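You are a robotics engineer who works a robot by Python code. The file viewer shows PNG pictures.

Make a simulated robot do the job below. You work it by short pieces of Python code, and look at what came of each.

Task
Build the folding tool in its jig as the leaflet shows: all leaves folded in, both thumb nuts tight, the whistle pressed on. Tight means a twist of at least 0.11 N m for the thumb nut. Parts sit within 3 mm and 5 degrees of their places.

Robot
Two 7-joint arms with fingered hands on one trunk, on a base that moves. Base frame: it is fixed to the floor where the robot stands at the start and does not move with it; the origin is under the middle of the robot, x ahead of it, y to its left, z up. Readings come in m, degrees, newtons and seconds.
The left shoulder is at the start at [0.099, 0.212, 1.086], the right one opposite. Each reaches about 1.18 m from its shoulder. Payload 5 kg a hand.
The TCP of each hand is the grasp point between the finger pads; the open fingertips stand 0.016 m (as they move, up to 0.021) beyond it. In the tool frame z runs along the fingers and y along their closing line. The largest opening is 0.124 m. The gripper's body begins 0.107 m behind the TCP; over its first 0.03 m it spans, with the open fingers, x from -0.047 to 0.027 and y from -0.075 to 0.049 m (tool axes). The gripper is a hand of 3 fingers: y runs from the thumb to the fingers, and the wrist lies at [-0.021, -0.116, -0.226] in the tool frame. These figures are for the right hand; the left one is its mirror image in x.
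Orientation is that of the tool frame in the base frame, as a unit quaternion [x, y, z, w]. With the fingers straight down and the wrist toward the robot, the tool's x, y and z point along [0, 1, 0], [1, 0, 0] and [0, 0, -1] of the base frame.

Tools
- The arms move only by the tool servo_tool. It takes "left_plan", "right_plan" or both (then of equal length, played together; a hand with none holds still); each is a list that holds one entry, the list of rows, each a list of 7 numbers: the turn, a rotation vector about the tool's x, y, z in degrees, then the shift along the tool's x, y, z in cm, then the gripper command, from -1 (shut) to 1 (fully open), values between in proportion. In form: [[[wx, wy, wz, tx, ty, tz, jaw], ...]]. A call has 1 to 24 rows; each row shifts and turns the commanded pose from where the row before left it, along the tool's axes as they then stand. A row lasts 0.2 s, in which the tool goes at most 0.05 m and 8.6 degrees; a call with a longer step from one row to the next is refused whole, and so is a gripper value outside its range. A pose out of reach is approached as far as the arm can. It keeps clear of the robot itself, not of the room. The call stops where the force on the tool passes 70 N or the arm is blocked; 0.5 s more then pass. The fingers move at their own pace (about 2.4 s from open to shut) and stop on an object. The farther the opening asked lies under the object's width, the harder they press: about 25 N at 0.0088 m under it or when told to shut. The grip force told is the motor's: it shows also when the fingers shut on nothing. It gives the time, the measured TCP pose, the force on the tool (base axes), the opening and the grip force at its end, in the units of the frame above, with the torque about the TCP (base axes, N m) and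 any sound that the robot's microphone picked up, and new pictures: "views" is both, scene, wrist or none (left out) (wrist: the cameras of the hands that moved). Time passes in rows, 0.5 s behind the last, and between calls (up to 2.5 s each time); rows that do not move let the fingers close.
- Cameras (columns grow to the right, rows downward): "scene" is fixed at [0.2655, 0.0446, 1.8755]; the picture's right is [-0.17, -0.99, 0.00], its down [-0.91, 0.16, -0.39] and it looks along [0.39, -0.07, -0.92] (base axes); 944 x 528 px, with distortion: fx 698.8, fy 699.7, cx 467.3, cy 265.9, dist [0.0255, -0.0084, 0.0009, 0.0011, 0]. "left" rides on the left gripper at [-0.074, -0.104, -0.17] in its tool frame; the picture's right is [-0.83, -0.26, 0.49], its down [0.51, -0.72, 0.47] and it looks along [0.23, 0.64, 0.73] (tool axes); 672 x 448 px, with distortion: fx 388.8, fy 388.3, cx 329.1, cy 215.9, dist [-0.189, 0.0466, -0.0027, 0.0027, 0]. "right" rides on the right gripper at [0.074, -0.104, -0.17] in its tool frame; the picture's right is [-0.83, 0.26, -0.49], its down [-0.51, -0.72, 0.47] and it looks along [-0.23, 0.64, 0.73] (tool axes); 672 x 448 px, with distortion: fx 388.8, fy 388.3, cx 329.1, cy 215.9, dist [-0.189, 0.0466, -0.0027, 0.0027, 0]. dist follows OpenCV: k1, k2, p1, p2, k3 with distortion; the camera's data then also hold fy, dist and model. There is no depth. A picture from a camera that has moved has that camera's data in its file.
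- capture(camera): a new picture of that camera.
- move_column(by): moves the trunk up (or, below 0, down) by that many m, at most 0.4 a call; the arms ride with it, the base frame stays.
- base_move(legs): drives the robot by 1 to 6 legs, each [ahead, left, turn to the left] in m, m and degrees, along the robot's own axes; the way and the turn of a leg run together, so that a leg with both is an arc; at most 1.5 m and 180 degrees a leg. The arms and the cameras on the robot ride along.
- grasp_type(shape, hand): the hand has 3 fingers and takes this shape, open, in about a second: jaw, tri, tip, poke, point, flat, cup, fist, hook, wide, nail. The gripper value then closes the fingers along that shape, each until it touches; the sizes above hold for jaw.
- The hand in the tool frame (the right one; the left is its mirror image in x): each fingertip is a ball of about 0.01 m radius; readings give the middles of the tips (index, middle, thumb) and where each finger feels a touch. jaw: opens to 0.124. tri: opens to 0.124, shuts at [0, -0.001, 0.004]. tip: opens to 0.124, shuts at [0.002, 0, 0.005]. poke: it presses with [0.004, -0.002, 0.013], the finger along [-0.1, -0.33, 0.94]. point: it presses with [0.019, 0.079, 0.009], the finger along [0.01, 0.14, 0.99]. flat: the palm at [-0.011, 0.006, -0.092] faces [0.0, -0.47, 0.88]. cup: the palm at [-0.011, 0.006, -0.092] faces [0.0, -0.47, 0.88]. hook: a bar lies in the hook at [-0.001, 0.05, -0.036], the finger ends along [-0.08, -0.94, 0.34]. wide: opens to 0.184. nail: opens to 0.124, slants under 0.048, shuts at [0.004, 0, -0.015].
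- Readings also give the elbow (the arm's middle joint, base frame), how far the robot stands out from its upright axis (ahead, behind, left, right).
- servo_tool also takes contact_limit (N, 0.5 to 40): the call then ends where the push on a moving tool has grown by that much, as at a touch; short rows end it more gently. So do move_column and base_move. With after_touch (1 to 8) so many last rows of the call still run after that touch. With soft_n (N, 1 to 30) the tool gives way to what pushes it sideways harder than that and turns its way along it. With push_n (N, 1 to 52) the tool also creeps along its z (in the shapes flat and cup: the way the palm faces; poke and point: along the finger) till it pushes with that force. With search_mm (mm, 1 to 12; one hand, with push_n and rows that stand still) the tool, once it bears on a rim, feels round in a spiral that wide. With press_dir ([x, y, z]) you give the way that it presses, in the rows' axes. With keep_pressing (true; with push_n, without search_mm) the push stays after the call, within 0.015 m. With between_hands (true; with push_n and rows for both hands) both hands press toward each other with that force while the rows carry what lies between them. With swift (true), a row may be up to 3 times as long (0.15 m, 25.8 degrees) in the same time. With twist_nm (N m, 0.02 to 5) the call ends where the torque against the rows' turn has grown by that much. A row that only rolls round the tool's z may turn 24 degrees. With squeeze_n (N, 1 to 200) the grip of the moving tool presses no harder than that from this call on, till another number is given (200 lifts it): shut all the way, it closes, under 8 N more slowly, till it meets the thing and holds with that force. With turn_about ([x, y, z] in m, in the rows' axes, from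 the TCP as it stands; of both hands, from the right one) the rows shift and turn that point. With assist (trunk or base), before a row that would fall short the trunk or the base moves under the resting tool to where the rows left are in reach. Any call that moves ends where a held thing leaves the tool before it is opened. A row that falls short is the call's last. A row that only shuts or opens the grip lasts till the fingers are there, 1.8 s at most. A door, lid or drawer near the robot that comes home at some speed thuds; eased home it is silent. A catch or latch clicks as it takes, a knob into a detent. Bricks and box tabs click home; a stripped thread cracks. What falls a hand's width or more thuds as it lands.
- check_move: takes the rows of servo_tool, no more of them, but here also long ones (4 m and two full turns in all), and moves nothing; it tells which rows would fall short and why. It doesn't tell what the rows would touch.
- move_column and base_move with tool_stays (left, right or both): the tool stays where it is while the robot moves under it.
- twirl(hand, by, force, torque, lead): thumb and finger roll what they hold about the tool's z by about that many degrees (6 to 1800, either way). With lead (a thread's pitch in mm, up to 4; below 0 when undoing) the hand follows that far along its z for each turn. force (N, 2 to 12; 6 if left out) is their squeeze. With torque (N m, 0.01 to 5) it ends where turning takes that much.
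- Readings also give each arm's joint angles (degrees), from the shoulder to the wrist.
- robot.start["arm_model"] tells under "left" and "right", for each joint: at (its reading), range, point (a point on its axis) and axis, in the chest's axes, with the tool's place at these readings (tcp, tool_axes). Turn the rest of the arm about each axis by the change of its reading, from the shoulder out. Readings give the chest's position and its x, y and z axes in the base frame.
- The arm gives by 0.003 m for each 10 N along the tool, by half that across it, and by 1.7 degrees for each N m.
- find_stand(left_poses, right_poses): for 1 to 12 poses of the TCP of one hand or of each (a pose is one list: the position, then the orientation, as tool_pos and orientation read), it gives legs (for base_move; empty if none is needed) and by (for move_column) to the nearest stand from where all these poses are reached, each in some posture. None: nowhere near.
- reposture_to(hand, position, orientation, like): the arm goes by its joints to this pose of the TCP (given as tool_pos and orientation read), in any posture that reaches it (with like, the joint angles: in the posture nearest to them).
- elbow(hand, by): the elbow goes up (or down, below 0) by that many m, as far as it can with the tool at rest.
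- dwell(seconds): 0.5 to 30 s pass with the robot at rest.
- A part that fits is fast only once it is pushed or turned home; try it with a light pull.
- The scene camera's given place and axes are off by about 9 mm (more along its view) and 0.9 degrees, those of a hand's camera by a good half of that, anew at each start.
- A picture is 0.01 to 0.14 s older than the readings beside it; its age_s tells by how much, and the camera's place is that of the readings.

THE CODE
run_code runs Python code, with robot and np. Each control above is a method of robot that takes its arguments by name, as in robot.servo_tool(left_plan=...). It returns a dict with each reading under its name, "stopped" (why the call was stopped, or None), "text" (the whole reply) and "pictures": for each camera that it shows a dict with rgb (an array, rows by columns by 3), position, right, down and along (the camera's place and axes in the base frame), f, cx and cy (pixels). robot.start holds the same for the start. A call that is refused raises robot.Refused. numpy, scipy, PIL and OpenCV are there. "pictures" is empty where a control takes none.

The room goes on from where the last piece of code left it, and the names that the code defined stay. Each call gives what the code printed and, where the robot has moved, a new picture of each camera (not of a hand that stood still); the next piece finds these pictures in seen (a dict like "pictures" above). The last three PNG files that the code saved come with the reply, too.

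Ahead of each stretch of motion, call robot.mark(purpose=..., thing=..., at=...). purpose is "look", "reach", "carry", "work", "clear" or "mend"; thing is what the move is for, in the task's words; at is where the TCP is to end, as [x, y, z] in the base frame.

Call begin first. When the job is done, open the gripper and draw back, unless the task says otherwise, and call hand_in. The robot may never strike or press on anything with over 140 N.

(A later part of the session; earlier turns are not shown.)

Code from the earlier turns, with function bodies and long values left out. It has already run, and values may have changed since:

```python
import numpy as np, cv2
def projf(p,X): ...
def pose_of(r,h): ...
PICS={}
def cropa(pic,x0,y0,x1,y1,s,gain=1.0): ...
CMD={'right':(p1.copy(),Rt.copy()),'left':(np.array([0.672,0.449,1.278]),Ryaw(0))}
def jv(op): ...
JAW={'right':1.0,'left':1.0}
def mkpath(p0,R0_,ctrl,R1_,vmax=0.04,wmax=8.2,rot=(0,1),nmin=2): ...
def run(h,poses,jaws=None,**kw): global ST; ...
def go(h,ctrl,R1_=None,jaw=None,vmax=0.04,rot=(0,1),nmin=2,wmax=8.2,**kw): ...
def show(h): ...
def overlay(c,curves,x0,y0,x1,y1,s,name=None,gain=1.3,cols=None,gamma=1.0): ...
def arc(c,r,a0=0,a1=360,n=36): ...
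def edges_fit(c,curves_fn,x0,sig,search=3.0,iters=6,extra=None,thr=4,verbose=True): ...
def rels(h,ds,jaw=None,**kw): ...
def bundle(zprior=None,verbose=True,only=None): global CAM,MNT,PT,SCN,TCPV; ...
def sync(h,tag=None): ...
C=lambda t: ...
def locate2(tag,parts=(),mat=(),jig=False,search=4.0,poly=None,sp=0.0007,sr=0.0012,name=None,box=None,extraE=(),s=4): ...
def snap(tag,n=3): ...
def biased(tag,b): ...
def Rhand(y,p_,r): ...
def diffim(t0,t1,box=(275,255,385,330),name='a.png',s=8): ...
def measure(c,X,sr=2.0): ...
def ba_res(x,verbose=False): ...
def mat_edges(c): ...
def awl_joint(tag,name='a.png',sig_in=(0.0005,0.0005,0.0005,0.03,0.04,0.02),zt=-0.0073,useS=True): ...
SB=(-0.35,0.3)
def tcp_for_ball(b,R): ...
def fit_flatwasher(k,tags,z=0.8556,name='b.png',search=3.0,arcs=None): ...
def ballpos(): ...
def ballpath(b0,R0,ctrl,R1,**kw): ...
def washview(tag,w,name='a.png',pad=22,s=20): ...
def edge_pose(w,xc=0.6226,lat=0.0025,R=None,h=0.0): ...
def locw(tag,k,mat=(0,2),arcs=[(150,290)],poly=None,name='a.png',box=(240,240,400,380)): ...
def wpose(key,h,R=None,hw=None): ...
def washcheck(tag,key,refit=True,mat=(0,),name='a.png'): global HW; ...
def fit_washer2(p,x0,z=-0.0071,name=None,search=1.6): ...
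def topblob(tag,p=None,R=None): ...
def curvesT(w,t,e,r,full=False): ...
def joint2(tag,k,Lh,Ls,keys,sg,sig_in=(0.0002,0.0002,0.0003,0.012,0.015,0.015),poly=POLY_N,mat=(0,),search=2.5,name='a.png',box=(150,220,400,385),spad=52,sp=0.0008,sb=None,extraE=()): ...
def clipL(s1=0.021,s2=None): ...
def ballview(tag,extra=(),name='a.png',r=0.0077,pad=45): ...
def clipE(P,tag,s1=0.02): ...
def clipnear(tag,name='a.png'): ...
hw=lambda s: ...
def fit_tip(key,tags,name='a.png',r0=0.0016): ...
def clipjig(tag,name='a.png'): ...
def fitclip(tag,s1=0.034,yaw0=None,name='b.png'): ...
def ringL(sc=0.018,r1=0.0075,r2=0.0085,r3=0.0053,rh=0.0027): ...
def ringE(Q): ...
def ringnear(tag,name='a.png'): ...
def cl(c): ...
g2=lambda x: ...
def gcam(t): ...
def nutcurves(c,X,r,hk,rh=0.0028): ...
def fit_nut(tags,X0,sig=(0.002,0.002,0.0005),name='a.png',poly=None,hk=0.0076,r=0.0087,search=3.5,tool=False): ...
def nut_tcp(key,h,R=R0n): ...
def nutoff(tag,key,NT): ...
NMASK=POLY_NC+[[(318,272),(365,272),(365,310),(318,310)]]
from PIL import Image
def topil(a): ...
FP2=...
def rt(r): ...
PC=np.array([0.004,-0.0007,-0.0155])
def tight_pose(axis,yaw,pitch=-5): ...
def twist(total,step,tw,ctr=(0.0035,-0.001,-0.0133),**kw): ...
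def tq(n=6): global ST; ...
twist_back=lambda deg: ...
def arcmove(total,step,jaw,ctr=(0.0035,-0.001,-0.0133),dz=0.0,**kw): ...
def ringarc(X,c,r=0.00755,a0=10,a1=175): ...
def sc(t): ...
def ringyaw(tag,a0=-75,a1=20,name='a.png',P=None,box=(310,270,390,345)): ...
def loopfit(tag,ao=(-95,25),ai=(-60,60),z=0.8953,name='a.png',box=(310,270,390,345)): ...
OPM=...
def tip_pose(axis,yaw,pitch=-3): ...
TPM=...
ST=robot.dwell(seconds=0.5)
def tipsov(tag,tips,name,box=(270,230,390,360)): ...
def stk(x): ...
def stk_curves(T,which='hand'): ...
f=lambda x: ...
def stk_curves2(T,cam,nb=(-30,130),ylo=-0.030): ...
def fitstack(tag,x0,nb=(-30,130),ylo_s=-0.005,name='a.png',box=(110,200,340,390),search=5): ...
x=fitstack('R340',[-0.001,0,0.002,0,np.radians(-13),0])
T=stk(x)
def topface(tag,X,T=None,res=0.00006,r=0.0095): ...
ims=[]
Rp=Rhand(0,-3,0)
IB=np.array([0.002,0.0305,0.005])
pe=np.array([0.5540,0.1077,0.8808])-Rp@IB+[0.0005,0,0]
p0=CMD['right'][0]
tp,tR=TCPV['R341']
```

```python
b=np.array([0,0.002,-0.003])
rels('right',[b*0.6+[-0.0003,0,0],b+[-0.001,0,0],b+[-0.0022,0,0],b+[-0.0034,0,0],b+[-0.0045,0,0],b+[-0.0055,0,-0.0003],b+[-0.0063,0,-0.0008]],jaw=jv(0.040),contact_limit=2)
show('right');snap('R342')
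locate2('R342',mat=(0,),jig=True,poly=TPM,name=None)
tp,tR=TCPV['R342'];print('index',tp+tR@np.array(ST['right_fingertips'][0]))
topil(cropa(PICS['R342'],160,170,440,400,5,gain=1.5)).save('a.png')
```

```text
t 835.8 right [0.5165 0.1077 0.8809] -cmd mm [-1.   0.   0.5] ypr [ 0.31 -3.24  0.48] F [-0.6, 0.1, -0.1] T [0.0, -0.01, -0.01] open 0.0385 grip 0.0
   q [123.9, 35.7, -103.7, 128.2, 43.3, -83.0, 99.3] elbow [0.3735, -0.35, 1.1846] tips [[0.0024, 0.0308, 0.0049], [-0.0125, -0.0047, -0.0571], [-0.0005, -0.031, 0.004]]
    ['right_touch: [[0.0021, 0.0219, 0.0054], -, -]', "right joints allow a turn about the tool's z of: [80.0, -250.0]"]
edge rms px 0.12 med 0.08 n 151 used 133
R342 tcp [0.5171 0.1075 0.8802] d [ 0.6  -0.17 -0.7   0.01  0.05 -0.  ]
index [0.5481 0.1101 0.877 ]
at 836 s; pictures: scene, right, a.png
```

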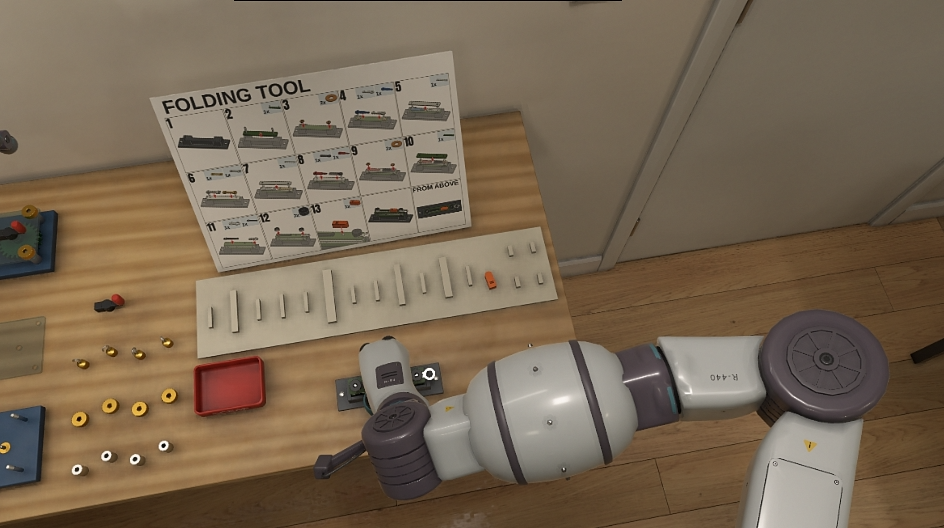

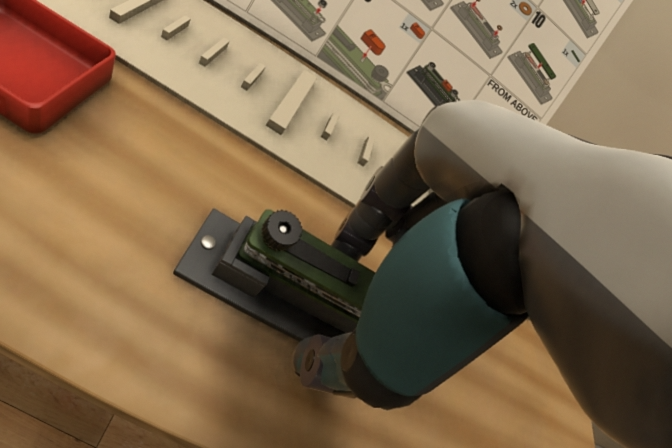

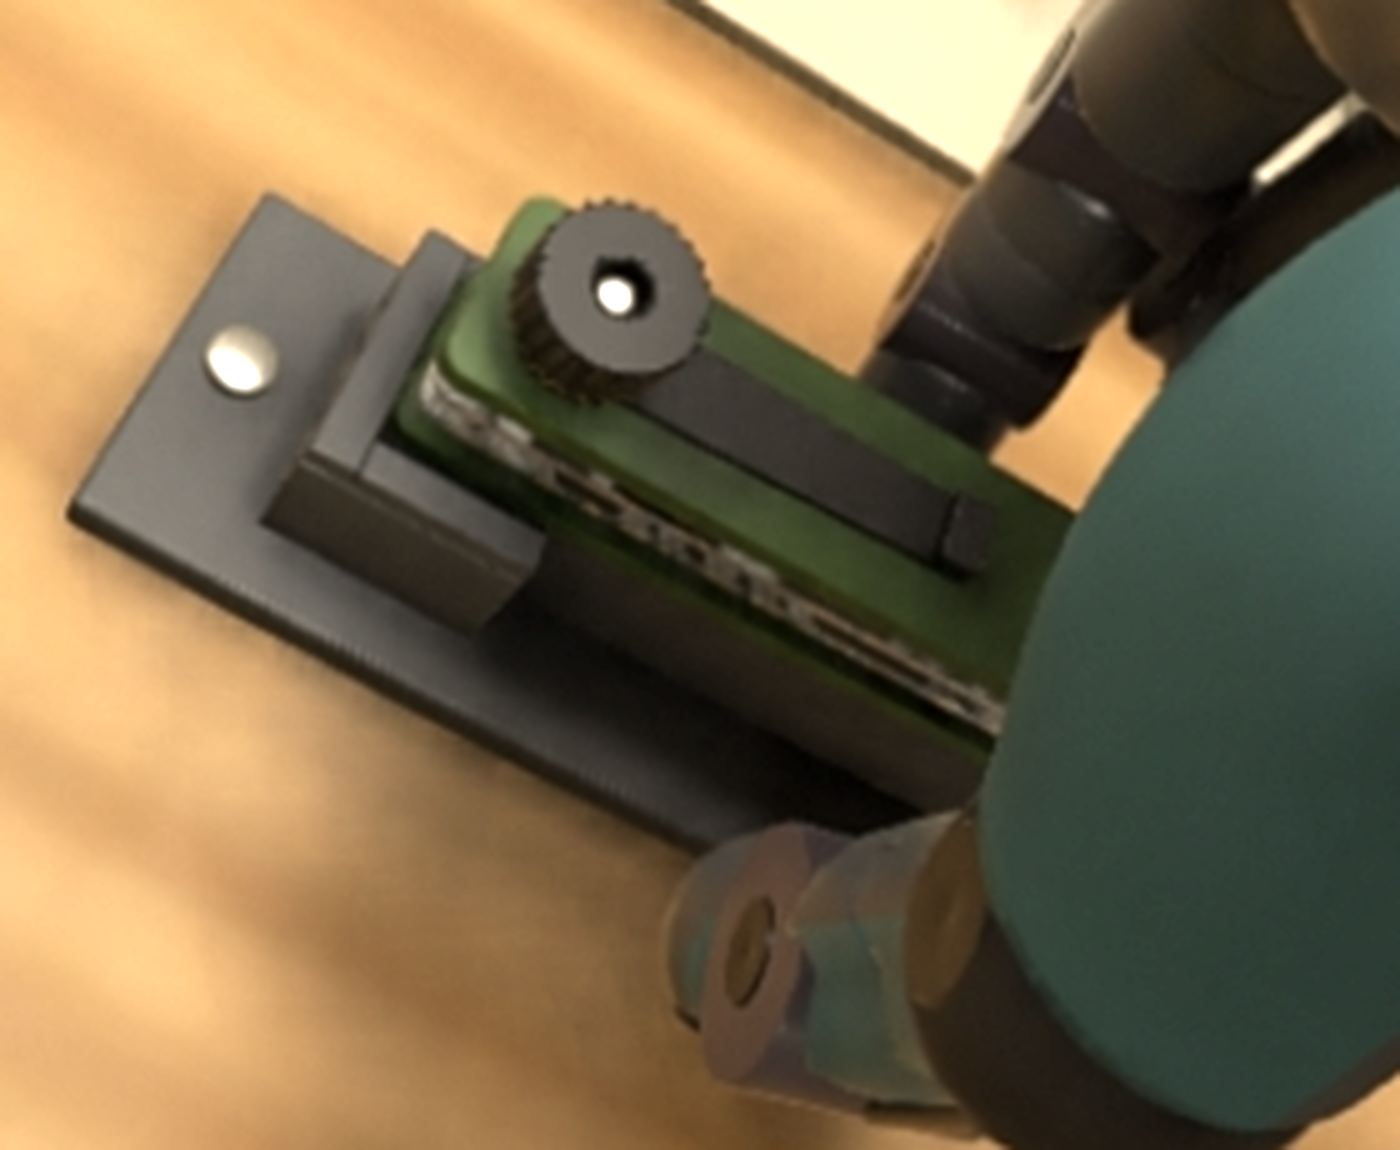

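```python
rels('right',[[-0.0007,0,0],[-0.0014,0,0],[-0.0021,0,0]],jaw=jv(0.040),contact_limit=2)
show('right');snap('R343')
locate2('R343',mat=(0,),jig=True,poly=TPM,name=None)
tp,tR=TCPV['R343'];print('index',tp+tR@np.array(ST['right_fingertips'][0]))
topil(cropa(PICS['R343'],160,170,440,400,5,gain=1.5)).save('c.png')
def fitstackL(tag,x0,name='a.png'):
    ch=C(tag)
    def cvs(T):
        ys=np.linspace(0.032,0.004,20)
        return [T(arc(np.array([0,0.0451,0.0102]),0.0086,-100,100,20)),T(arc(np.array([0,0.0451,0.0026]),0.0086,110,200,10)),T(arc(np.array([0,0.0451,0.0078]),0.0016,0,360,10)),T(arc(np.array([0,0.0451,0.0102]),0.0083,110,250,12)),T(np.c_[np.full(20,0.0108),ys,np.full(20,-0.0003)]),T(np.c_[np.full(20,-0.0112),ys,np.full(20,-0.0225)])]
    f=lambda x:[cvs(stk(x))]
    x=edges_fit([ch],f,np.array(x0,float),(0.003,0.001,0.002,0.01,0.1,0.02),search=4,iters=8)
    print(tag,'shift mm',np.round(x[:3]*1000,1),'rot',np.degrees(x[3:]).round(1))
    if name: Image.fromarray(overlay(ch,f(x)[0],190,180,390,340,7,gain=1.9)).save(name)
    return x
fitstackL('R341',[-0.0004,0,0.0014,0,-0.18,0],name=None);fitstackL('R342',[-0.001,0,0.0012,0,-0.14,0],name=None);fitstackL('R343',[-0.001,0,0.0005,0,-0.07,0])
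```

```text
t 836.7 right [0.5147 0.1079 0.8801] -cmd mm [-0.7  0.2 -0.3] ypr [ 0.31 -3.24  0.48] F [0.6, 0.1, 0.1] T [0.01, 0.01, -0.02] open 0.0395 grip 0.0
   q [123.8, 35.7, -103.7, 128.5, 43.2, -83.2, 99.5] elbow [0.3762, -0.352, 1.184] tips [[0.0024, 0.0308, 0.0049], [-0.0125, -0.0047, -0.0571], [-0.0005, -0.031, 0.004]]
    ['right_touch: [[0.0018, 0.022, 0.0058], -, -]', "right joints allow a turn about the tool's z of: [80.0, -250.0]"]
edge rms px 0.13 med 0.07 n 151 used 135
R343 tcp [0.5148 0.1078 0.8799] d [ 0.1  -0.06 -0.18  0.02  0.03  0.  ]
index [0.5458 0.1105 0.8768]
edge rms px 0.28 med 0.21 n 92 used 87
R341 shift mm [ 0.7 -0.3 -0.9] rot [  0.5 -14.   -1.5]
edge rms px 0.30 med 0.18 n 92 used 88
R342 shift mm [ 0.3 -0.3 -1.7] rot [  0.5 -14.   -1.5]
edge rms px 0.25 med 0.20 n 92 used 71
R343 shift mm [ 3.  -0.2 -2.2] rot [-0.2 -4.7  0.6]
at 837 s; pictures: scene, c.png, a.png
```

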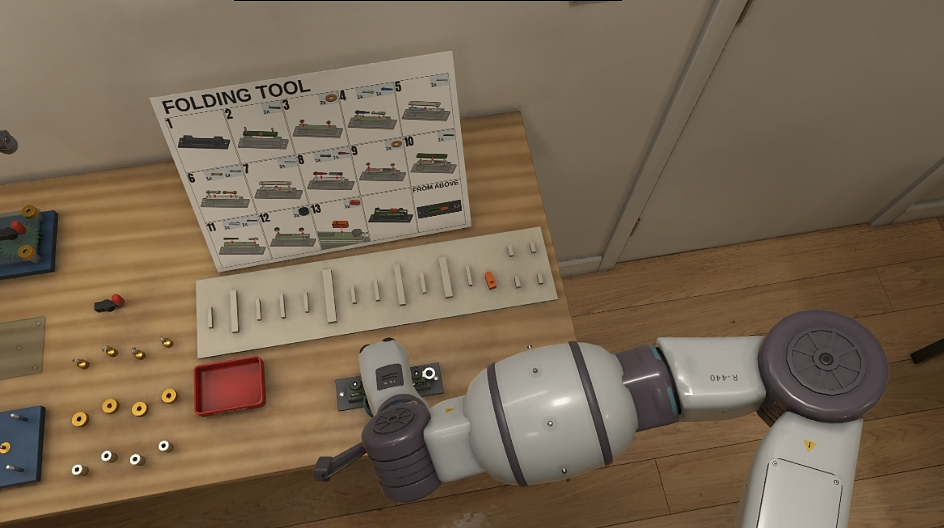

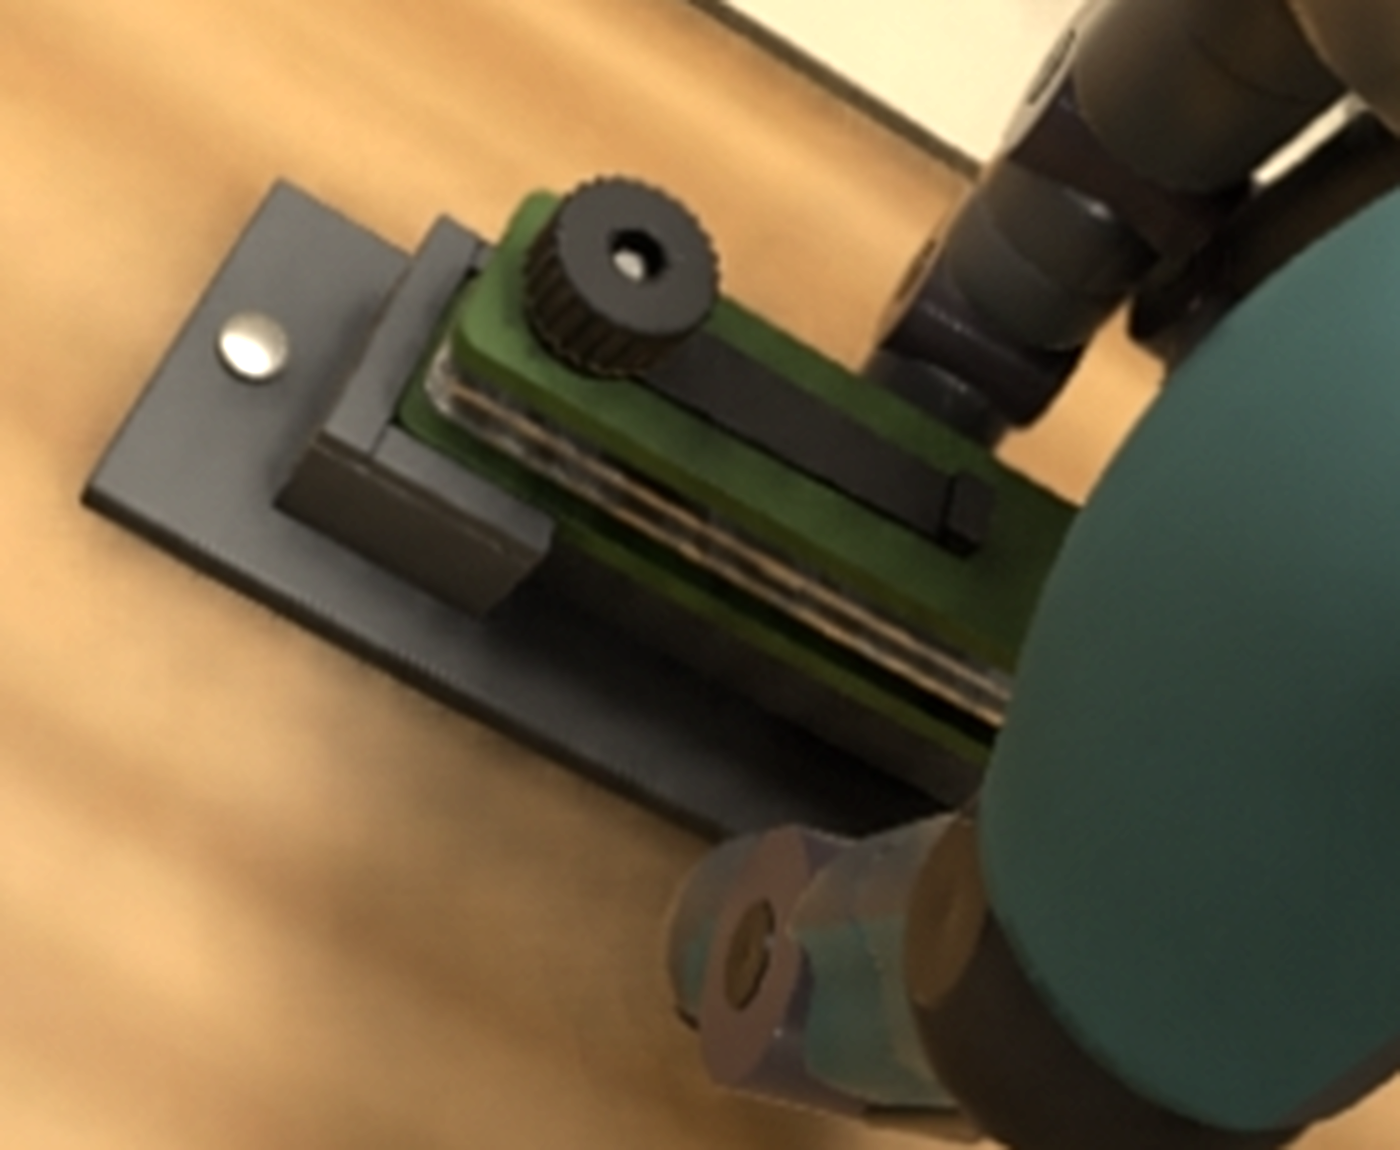

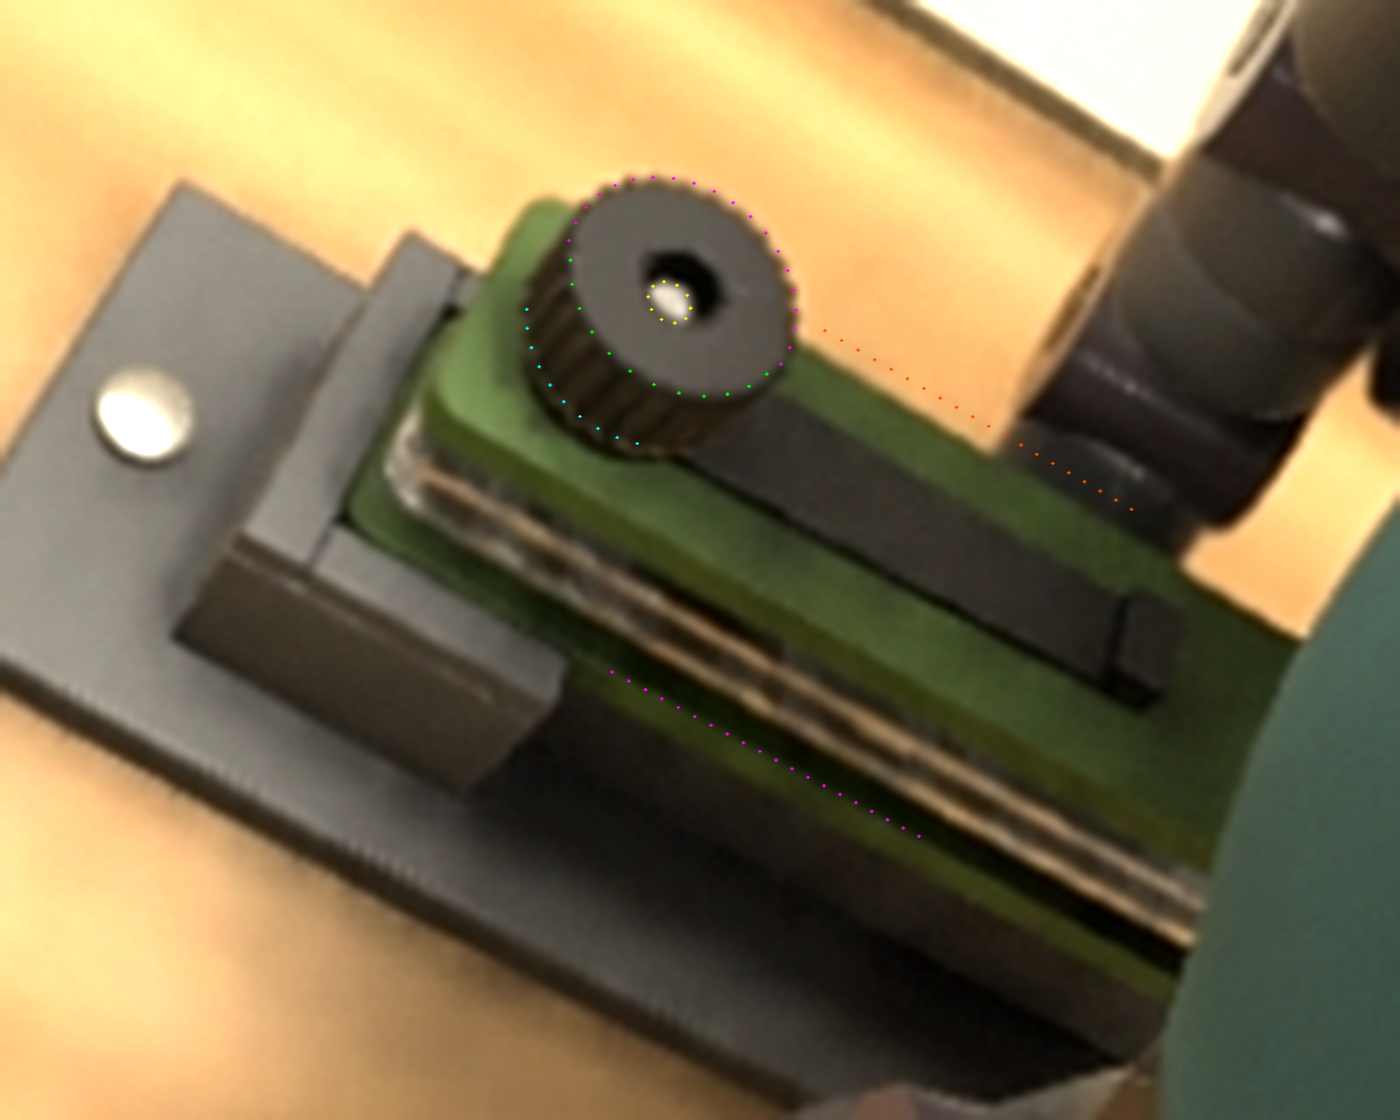

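```python
p0=CMD['right'][0]
pe=np.array([0.5295,0.1495,0.930])
robot.mark(purpose='reach',thing='thumb nut',at=[0.5295,0.1495,0.891])
ps=mkpath(p0,CMD['right'][1],[p0+[0.012,0,0.004],p0+[0.012,0,0.06],pe+[0,-0.02,0.012],pe],Rhand(10,-3,0),0.016,8,(0.5,1))
print(np.array([p for p,_ in ps]))
run('right',ps,[jv(0.044),jv(0.05)]+[jv(0.09)]*(len(ps)-3))
ST=robot.grasp_type(shape='nail',hand='right');JAW['right']=1
show('right');snap('R344')
locate2('R344',mat=(0,),jig=True,poly=OPM,name=None)
topil(PICS['R344']['rgb']).resize((1344,896),Image.LANCZOS).save('c.png')
print(fit_nut(['R344'],[0.5265,0.1527,0.9048],sig=(0.002,0.002,0.0001),poly=None,name='a.png'))
```

```text
[[0.5154 0.1077 0.8804]
 [0.5173 0.1077 0.8816]
 [0.5208 0.1079 0.8877]
 [0.5239 0.109  0.8989]
 [0.5262 0.112  0.913 ]
 [0.5277 0.1181 0.9263]
 [0.5289 0.1296 0.9348]
 [0.5294 0.1411 0.934 ]
 [0.5295 0.1475 0.9312]
 [0.5295 0.1495 0.93  ]]
t 839.9 right [0.5284 0.1482 0.9318] -cmd mm [-1.1 -1.3  1.8] ypr [ 9.8  -3.21  0.46] F [-0.5, 0.3, 0.5] T [-0.02, -0.01, -0.01] open 0.1118 grip 0.2
   q [129.0, 33.3, -100.5, 125.7, 50.2, -77.8, 89.9] elbow [0.3824, -0.3359, 1.2146] tips [[-0.0002, 0.0711, 0.0022], [-0.0125, -0.0047, -0.0571], [0.0003, -0.0732, 0.0014]]
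edge rms px 0.11 med 0.07 n 142 used 131
R344 tcp [0.5286 0.1486 0.9303] d [ 0.16  0.42 -1.47 -0.05  0.05  0.06]
edge rms px 0.19 med 0.12 n 60 used 58
[0.5261 0.1528 0.9048]
at 841 s; pictures: scene, right, c.png, a.png
```

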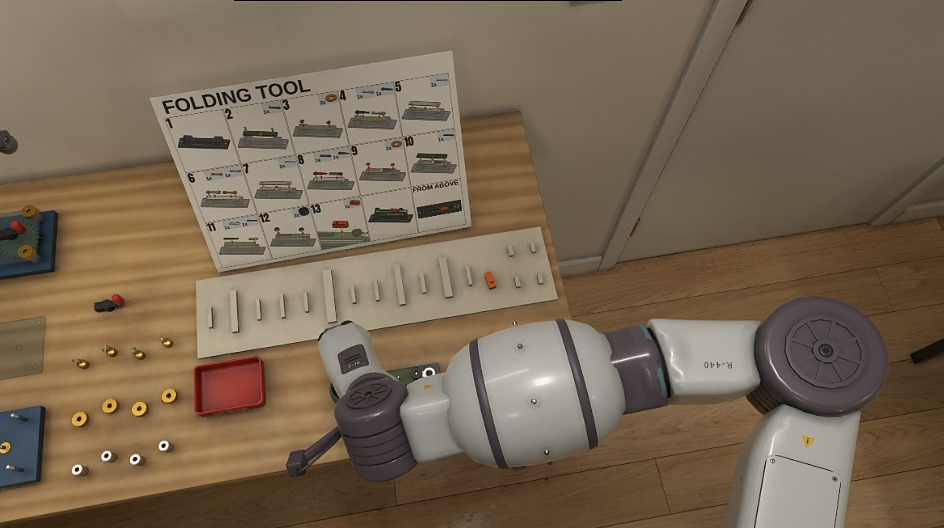

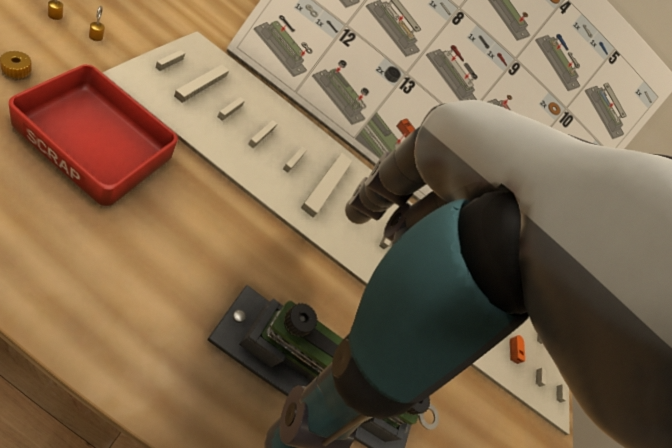

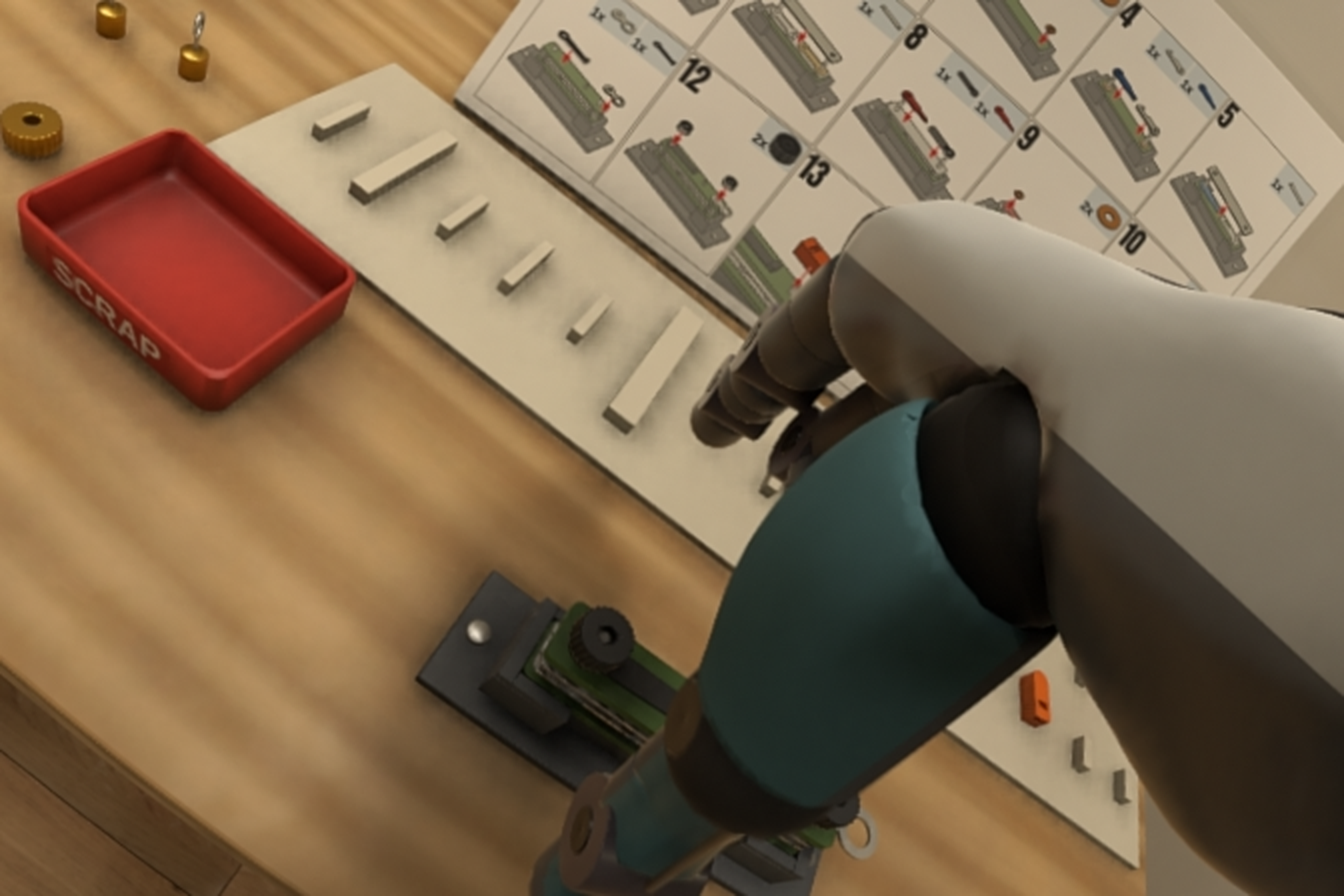

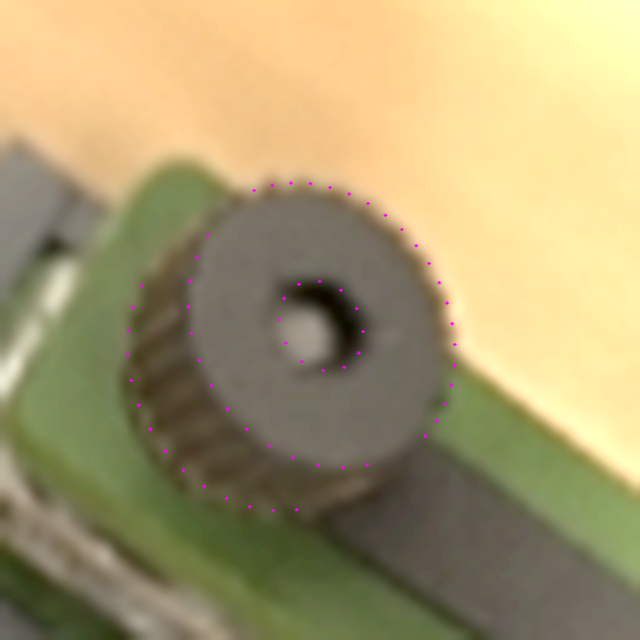

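```python
def goto_vis(tag,axis,yaw,pitch,nmin=4,jaw=None,ctrl=None,**kw):
    # relative move, measured from the picture's pose
    p,R=tight_pose(axis,yaw,pitch);tp,tR=TCPV[tag];p0=CMD['right'][0];pe=p0+(p-tp)
    return go('right',([p0+c for c in ctrl] if ctrl else [])+[pe],R,jaw=jaw,nmin=nmin,**kw)
NA=np.array([0.5262,0.1528,0.9048])
goto_vis('R344',NA+[0,0,0.0035],20,-4,nmin=12,jaw=jv(0.023))
show('right');snap('R345')
locate2('R345',mat=(0,),jig=True,poly=NMASK,name=None)
NA=fit_nut(['R345'],NA,sig=(0.002,0.002,0.0001),poly=FP2,name=None);print('nut',NA)
print('pinch centre visual',TCPV['R345'][0]+TCPV['R345'][1]@PC)
```

```text
t 845.6 right [0.5291 0.1518 0.8933] -cmd mm [-1.1  1.3  0.7] ypr [20.13 -4.32  0.22] F [-0.4, -0.4, 0.4] T [0.0, -0.01, 0.04] open 0.0239 grip 0.1
   q [125.3, 35.4, -102.9, 125.4, 44.5, -68.8, 82.0] elbow [0.3747, -0.3499, 1.1935] tips [[0.0053, 0.0213, -0.0147], [-0.0126, -0.0055, -0.0581], [0.0035, -0.0232, -0.0168]]
    ["right joints allow a turn about the tool's z of: [100.0, -230.0]"]
edge rms px 0.12 med 0.08 n 148 used 113
R345 tcp [0.5291 0.1511 0.8929] d [ 0.01 -0.72 -0.41 -0.    0.03 -0.02]
edge rms px 0.22 med 0.16 n 44 used 41
nut [0.5262 0.153  0.9048]
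pinch centre visual [0.526  0.1541 0.9083]
at 846 s; pictures: scene, right
```

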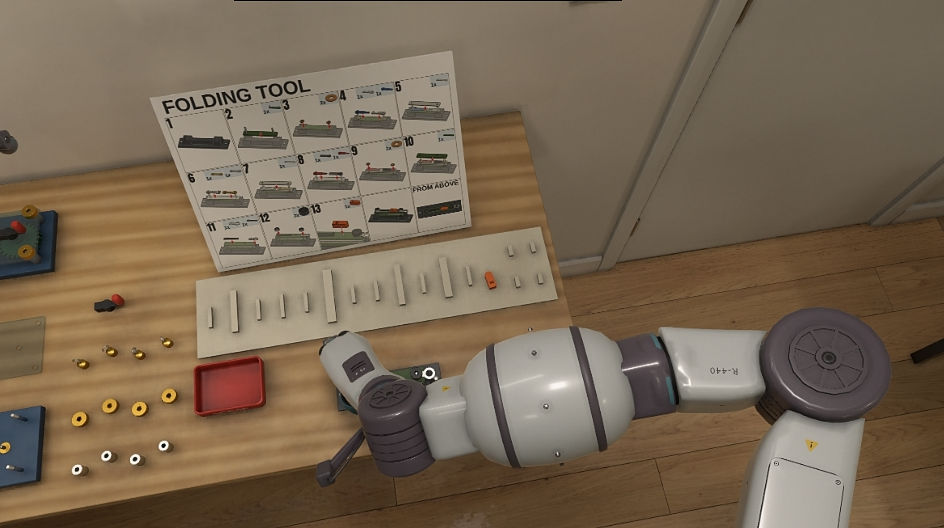

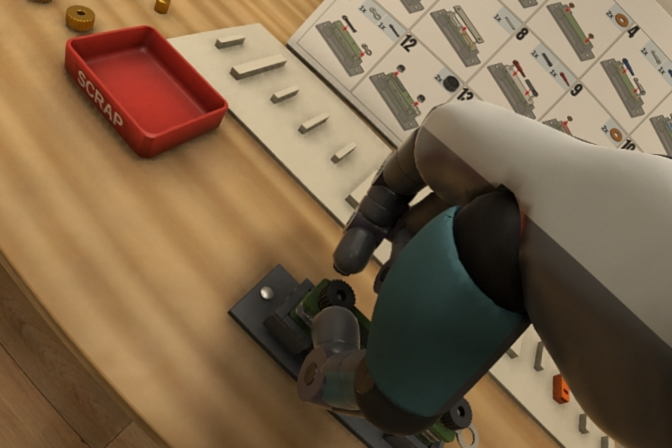

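```python
d=np.array([0.0002,-0.0009,-0.0028])
rels('right',[d*0.35,d*0.7,d],jaw=jv(0.019),contact_limit=1.5)
show('right');snap('R346')
locate2('R346',mat=(0,),jig=True,poly=NMASK,name=None)
NA=fit_nut(['R346'],NA,sig=(0.002,0.002,0.0001),poly=FP2,name=None);print('nut',NA)
print('pinch centre visual',TCPV['R346'][0]+TCPV['R346'][1]@PC)
```

```text
t 846.7 right [0.5277 0.149  0.8907] -cmd mm [-2.7 -0.6  0.9] ypr [19.97 -4.32  0.23] F [0.0, 0.7, -0.9] T [-0.02, 0.0, -0.04] open 0.0186 grip 0.0
   q [125.0, 35.6, -103.1, 125.5, 44.1, -68.6, 82.0] elbow [0.3734, -0.3511, 1.1904] tips [[0.0049, 0.0186, -0.0133], [-0.013, -0.0045, -0.0571], [0.0029, -0.0201, -0.0169]]
    ["right joints allow a turn about the tool's z of: [100.0, -230.0]"]
edge rms px 0.14 med 0.10 n 150 used 124
R346 tcp [0.5288 0.1496 0.8897] d [ 1.1   0.64 -0.99 -0.04  0.07  0.05]
edge rms px 0.23 med 0.18 n 49 used 44
nut [0.5263 0.153  0.9048]
pinch centre visual [0.5257 0.1527 0.9051]
at 847 s; pictures: scene, right
```

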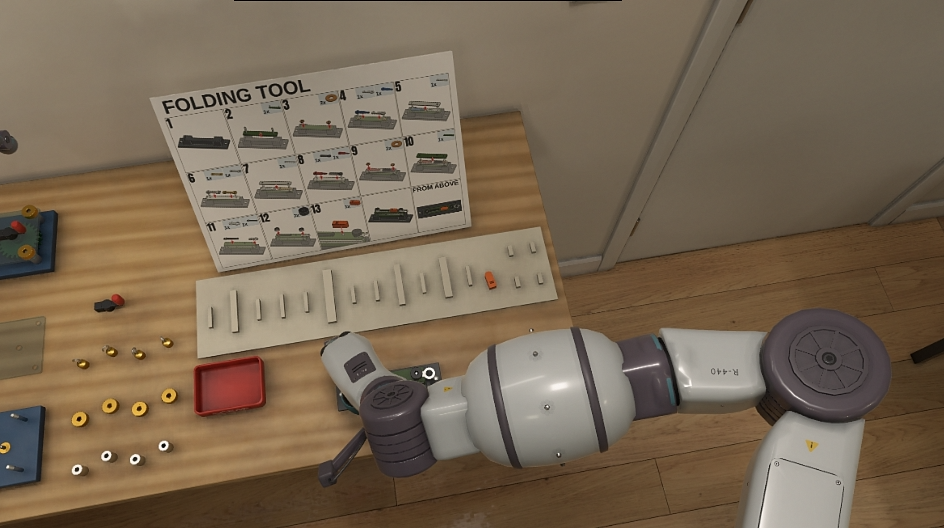

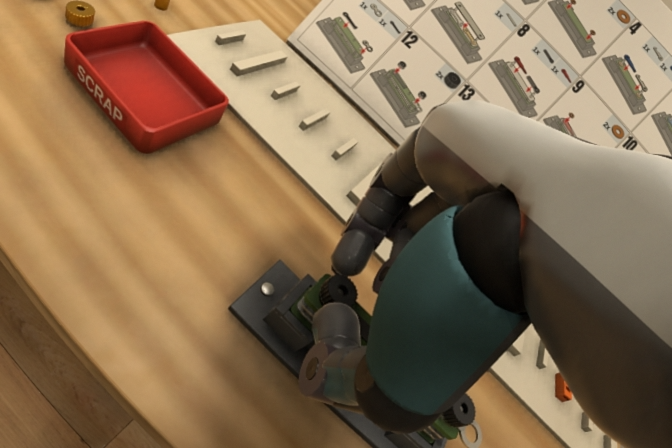

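```python
robot.mark(purpose='work',thing='thumb nut',at=[0.527,0.1485,0.890])
rels('right',[[0.0003,0,0.0001]]*4,jaw=-1,squeeze_n=20)
show('right');snap('R347')
locate2('R347',mat=(0,),jig=True,poly=NMASK,name=None)
print('pinch centre visual',TCPV['R347'][0]+TCPV['R347'][1]@PC)
diffim('R346','R347',box=(285,255,395,340))
```

```text
t 848.2 right [0.5279 0.1487 0.8906] -cmd mm [-2.8 -0.9  0.7] ypr [19.88 -4.32  0.23] F [-1.2, -0.3, 0.4] T [0.0, -0.02, -0.09] open 0.0114 grip 19.8
   q [125.0, 35.6, -103.0, 125.5, 44.1, -68.8, 82.1] elbow [0.3734, -0.3511, 1.1904] tips [[0.0055, 0.0138, -0.0152], [-0.0133, -0.0048, -0.0675], [0.0026, -0.0173, -0.0173]]
    ['left_mean force: [-0.1, 0.01, 0.12]', 'right_mean force: [-0.88, -0.77, 0.07]', 'right_touch: [[0.0061, 0.0079, -0.0158], -, [0.0017, -0.0091, -0.0149]]', "right joints allow a turn about the tool's z of: [100.0, -230.0]"]
edge rms px 0.13 med 0.09 n 150 used 129
R347 tcp [0.529  0.1493 0.8894] d [ 1.12  0.59 -1.23 -0.    0.08  0.  ]
pinch centre visual [0.5259 0.1524 0.9048]
at 848 s; pictures: scene, right, a.png
```

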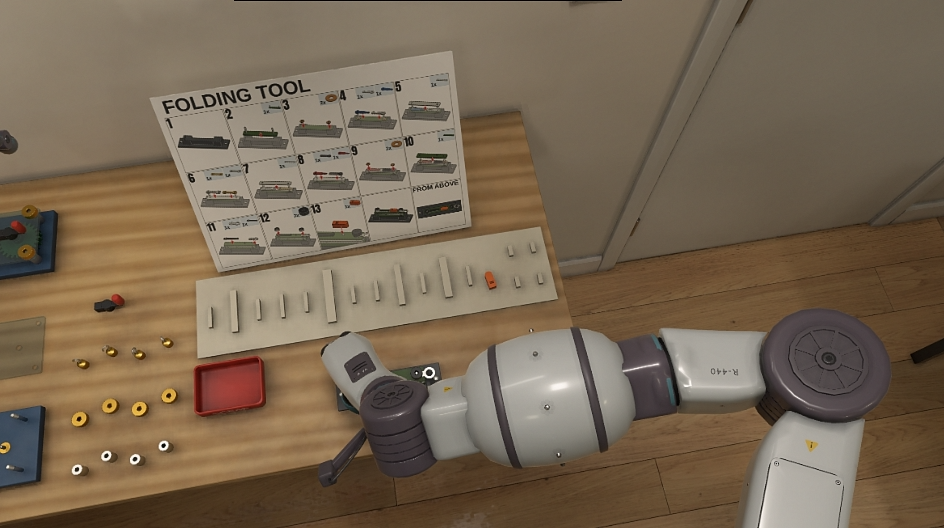

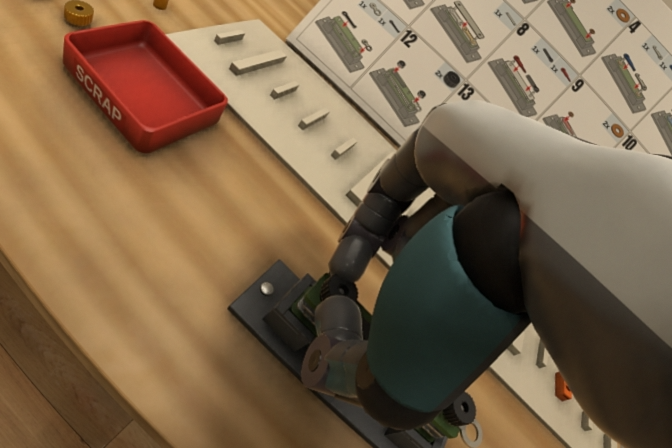

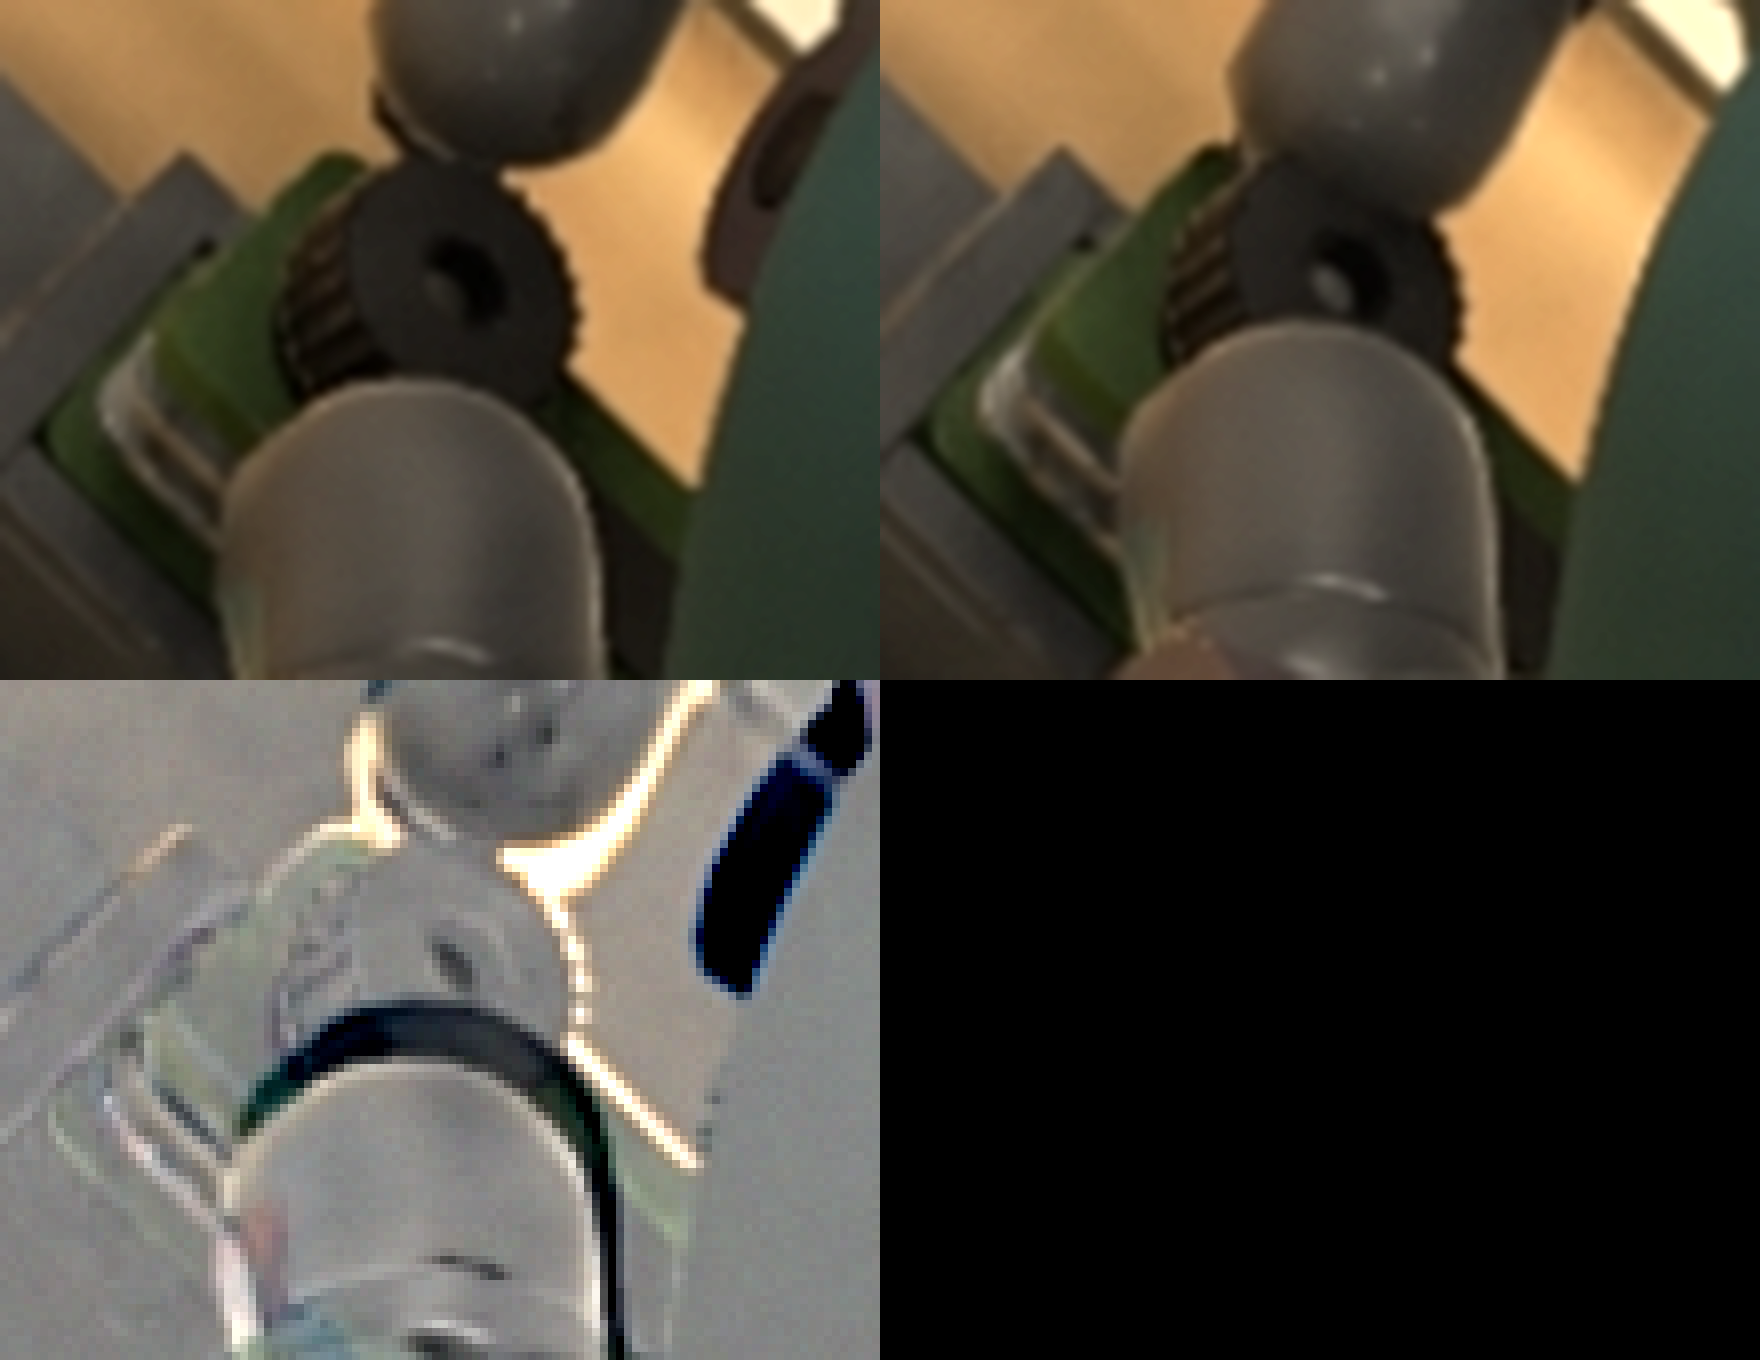

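```python
def tqa(n,nut):
    global ST
    T=[];F=[]
    for i in range(n):
        ST=robot.dwell(seconds=0.5);T.append(ST['right_ft_torque']);F.append(ST['right_mean force'])
    T=np.array(T);F=np.mean(F,0);p,R=pose_of(ST,'right');c=p+R@np.array([0.0038,-0.0007,-0.015]);r=p-c
    Ta=T[:,2]+r[0]*F[1]-r[1]*F[0]
    print('Tz',T[:,2],'about nut axis %.3f +- %.3f'%(Ta.mean(),0.025/np.sqrt(n)),'F',F.round(2),'touch',ST.get('right_touch'));return Ta.mean()
tqa(3,NA)
```

```text
Tz [-0.04 -0.06 -0.06] about nut axis -0.056 +- 0.014 F [-0.66 -0.4   0.04] touch [[0.0061, 0.0076, -0.0157], None, [0.0021, -0.0089, -0.0155]]
at 850 s; pictures: scene
```

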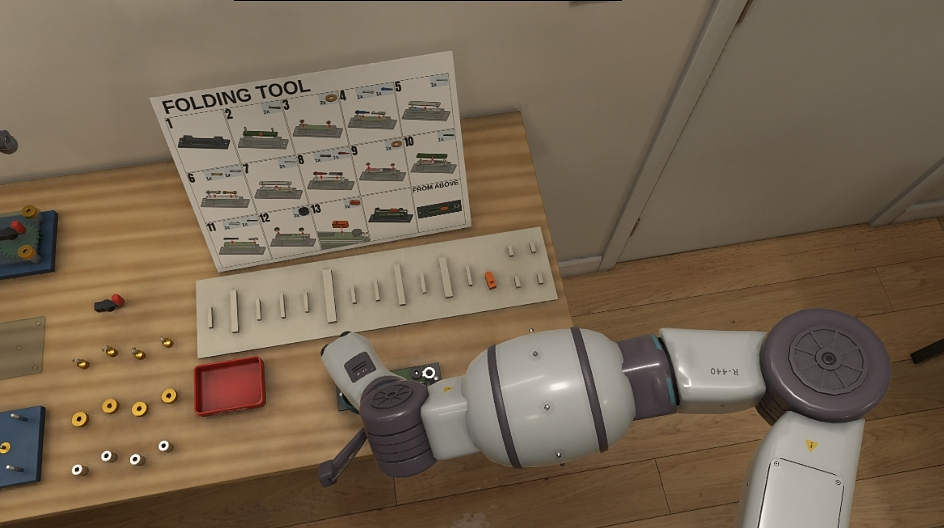

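```python
twist(22,2.0,0.225,ctr=(0.0038,-0.0007,-0.015))
show('right');snap('R348')
tqa(3,NA)
a=cropa(PICS['R347'],305,265,370,315,14,gain=2.6);b=cropa(PICS['R348'],305,265,370,315,14,gain=2.6)
Image.fromarray(np.hstack([np.array(topil(a)),np.array(topil(b))])).save('a.png')
```

```text
t 852.6 right [0.5286 0.1492 0.8901] -cmd mm [-0.8  0.5  0.2] ypr [-1.88 -4.13  0.31] F [-0.8, 0.2, 1.4] T [-0.01, -0.03, 0.08] open 0.0098 grip 19.8
   q [124.7, 29.4, -102.1, 124.5, 45.1, -86.8, 102.1] elbow [0.4014, -0.3022, 1.1879] tips [[0.0055, 0.0138, -0.0152], [-0.0131, -0.0031, -0.0713], [0.0006, -0.0162, -0.0177]]
    ['right_touch: [[0.0037, 0.0075, -0.0153], -, [0.003, -0.0088, -0.0158]]', "right joints allow a turn about the tool's z of: [80.0, -260.0]"]
Tz [0.11 0.14 0.07] about nut axis 0.100 +- 0.014 F [-1.35 -0.75  0.07] touch [[0.0042, 0.006, -0.0149], None, [0.0032, -0.0088, -0.0149]]
at 854 s; pictures: scene, right, a.png
```

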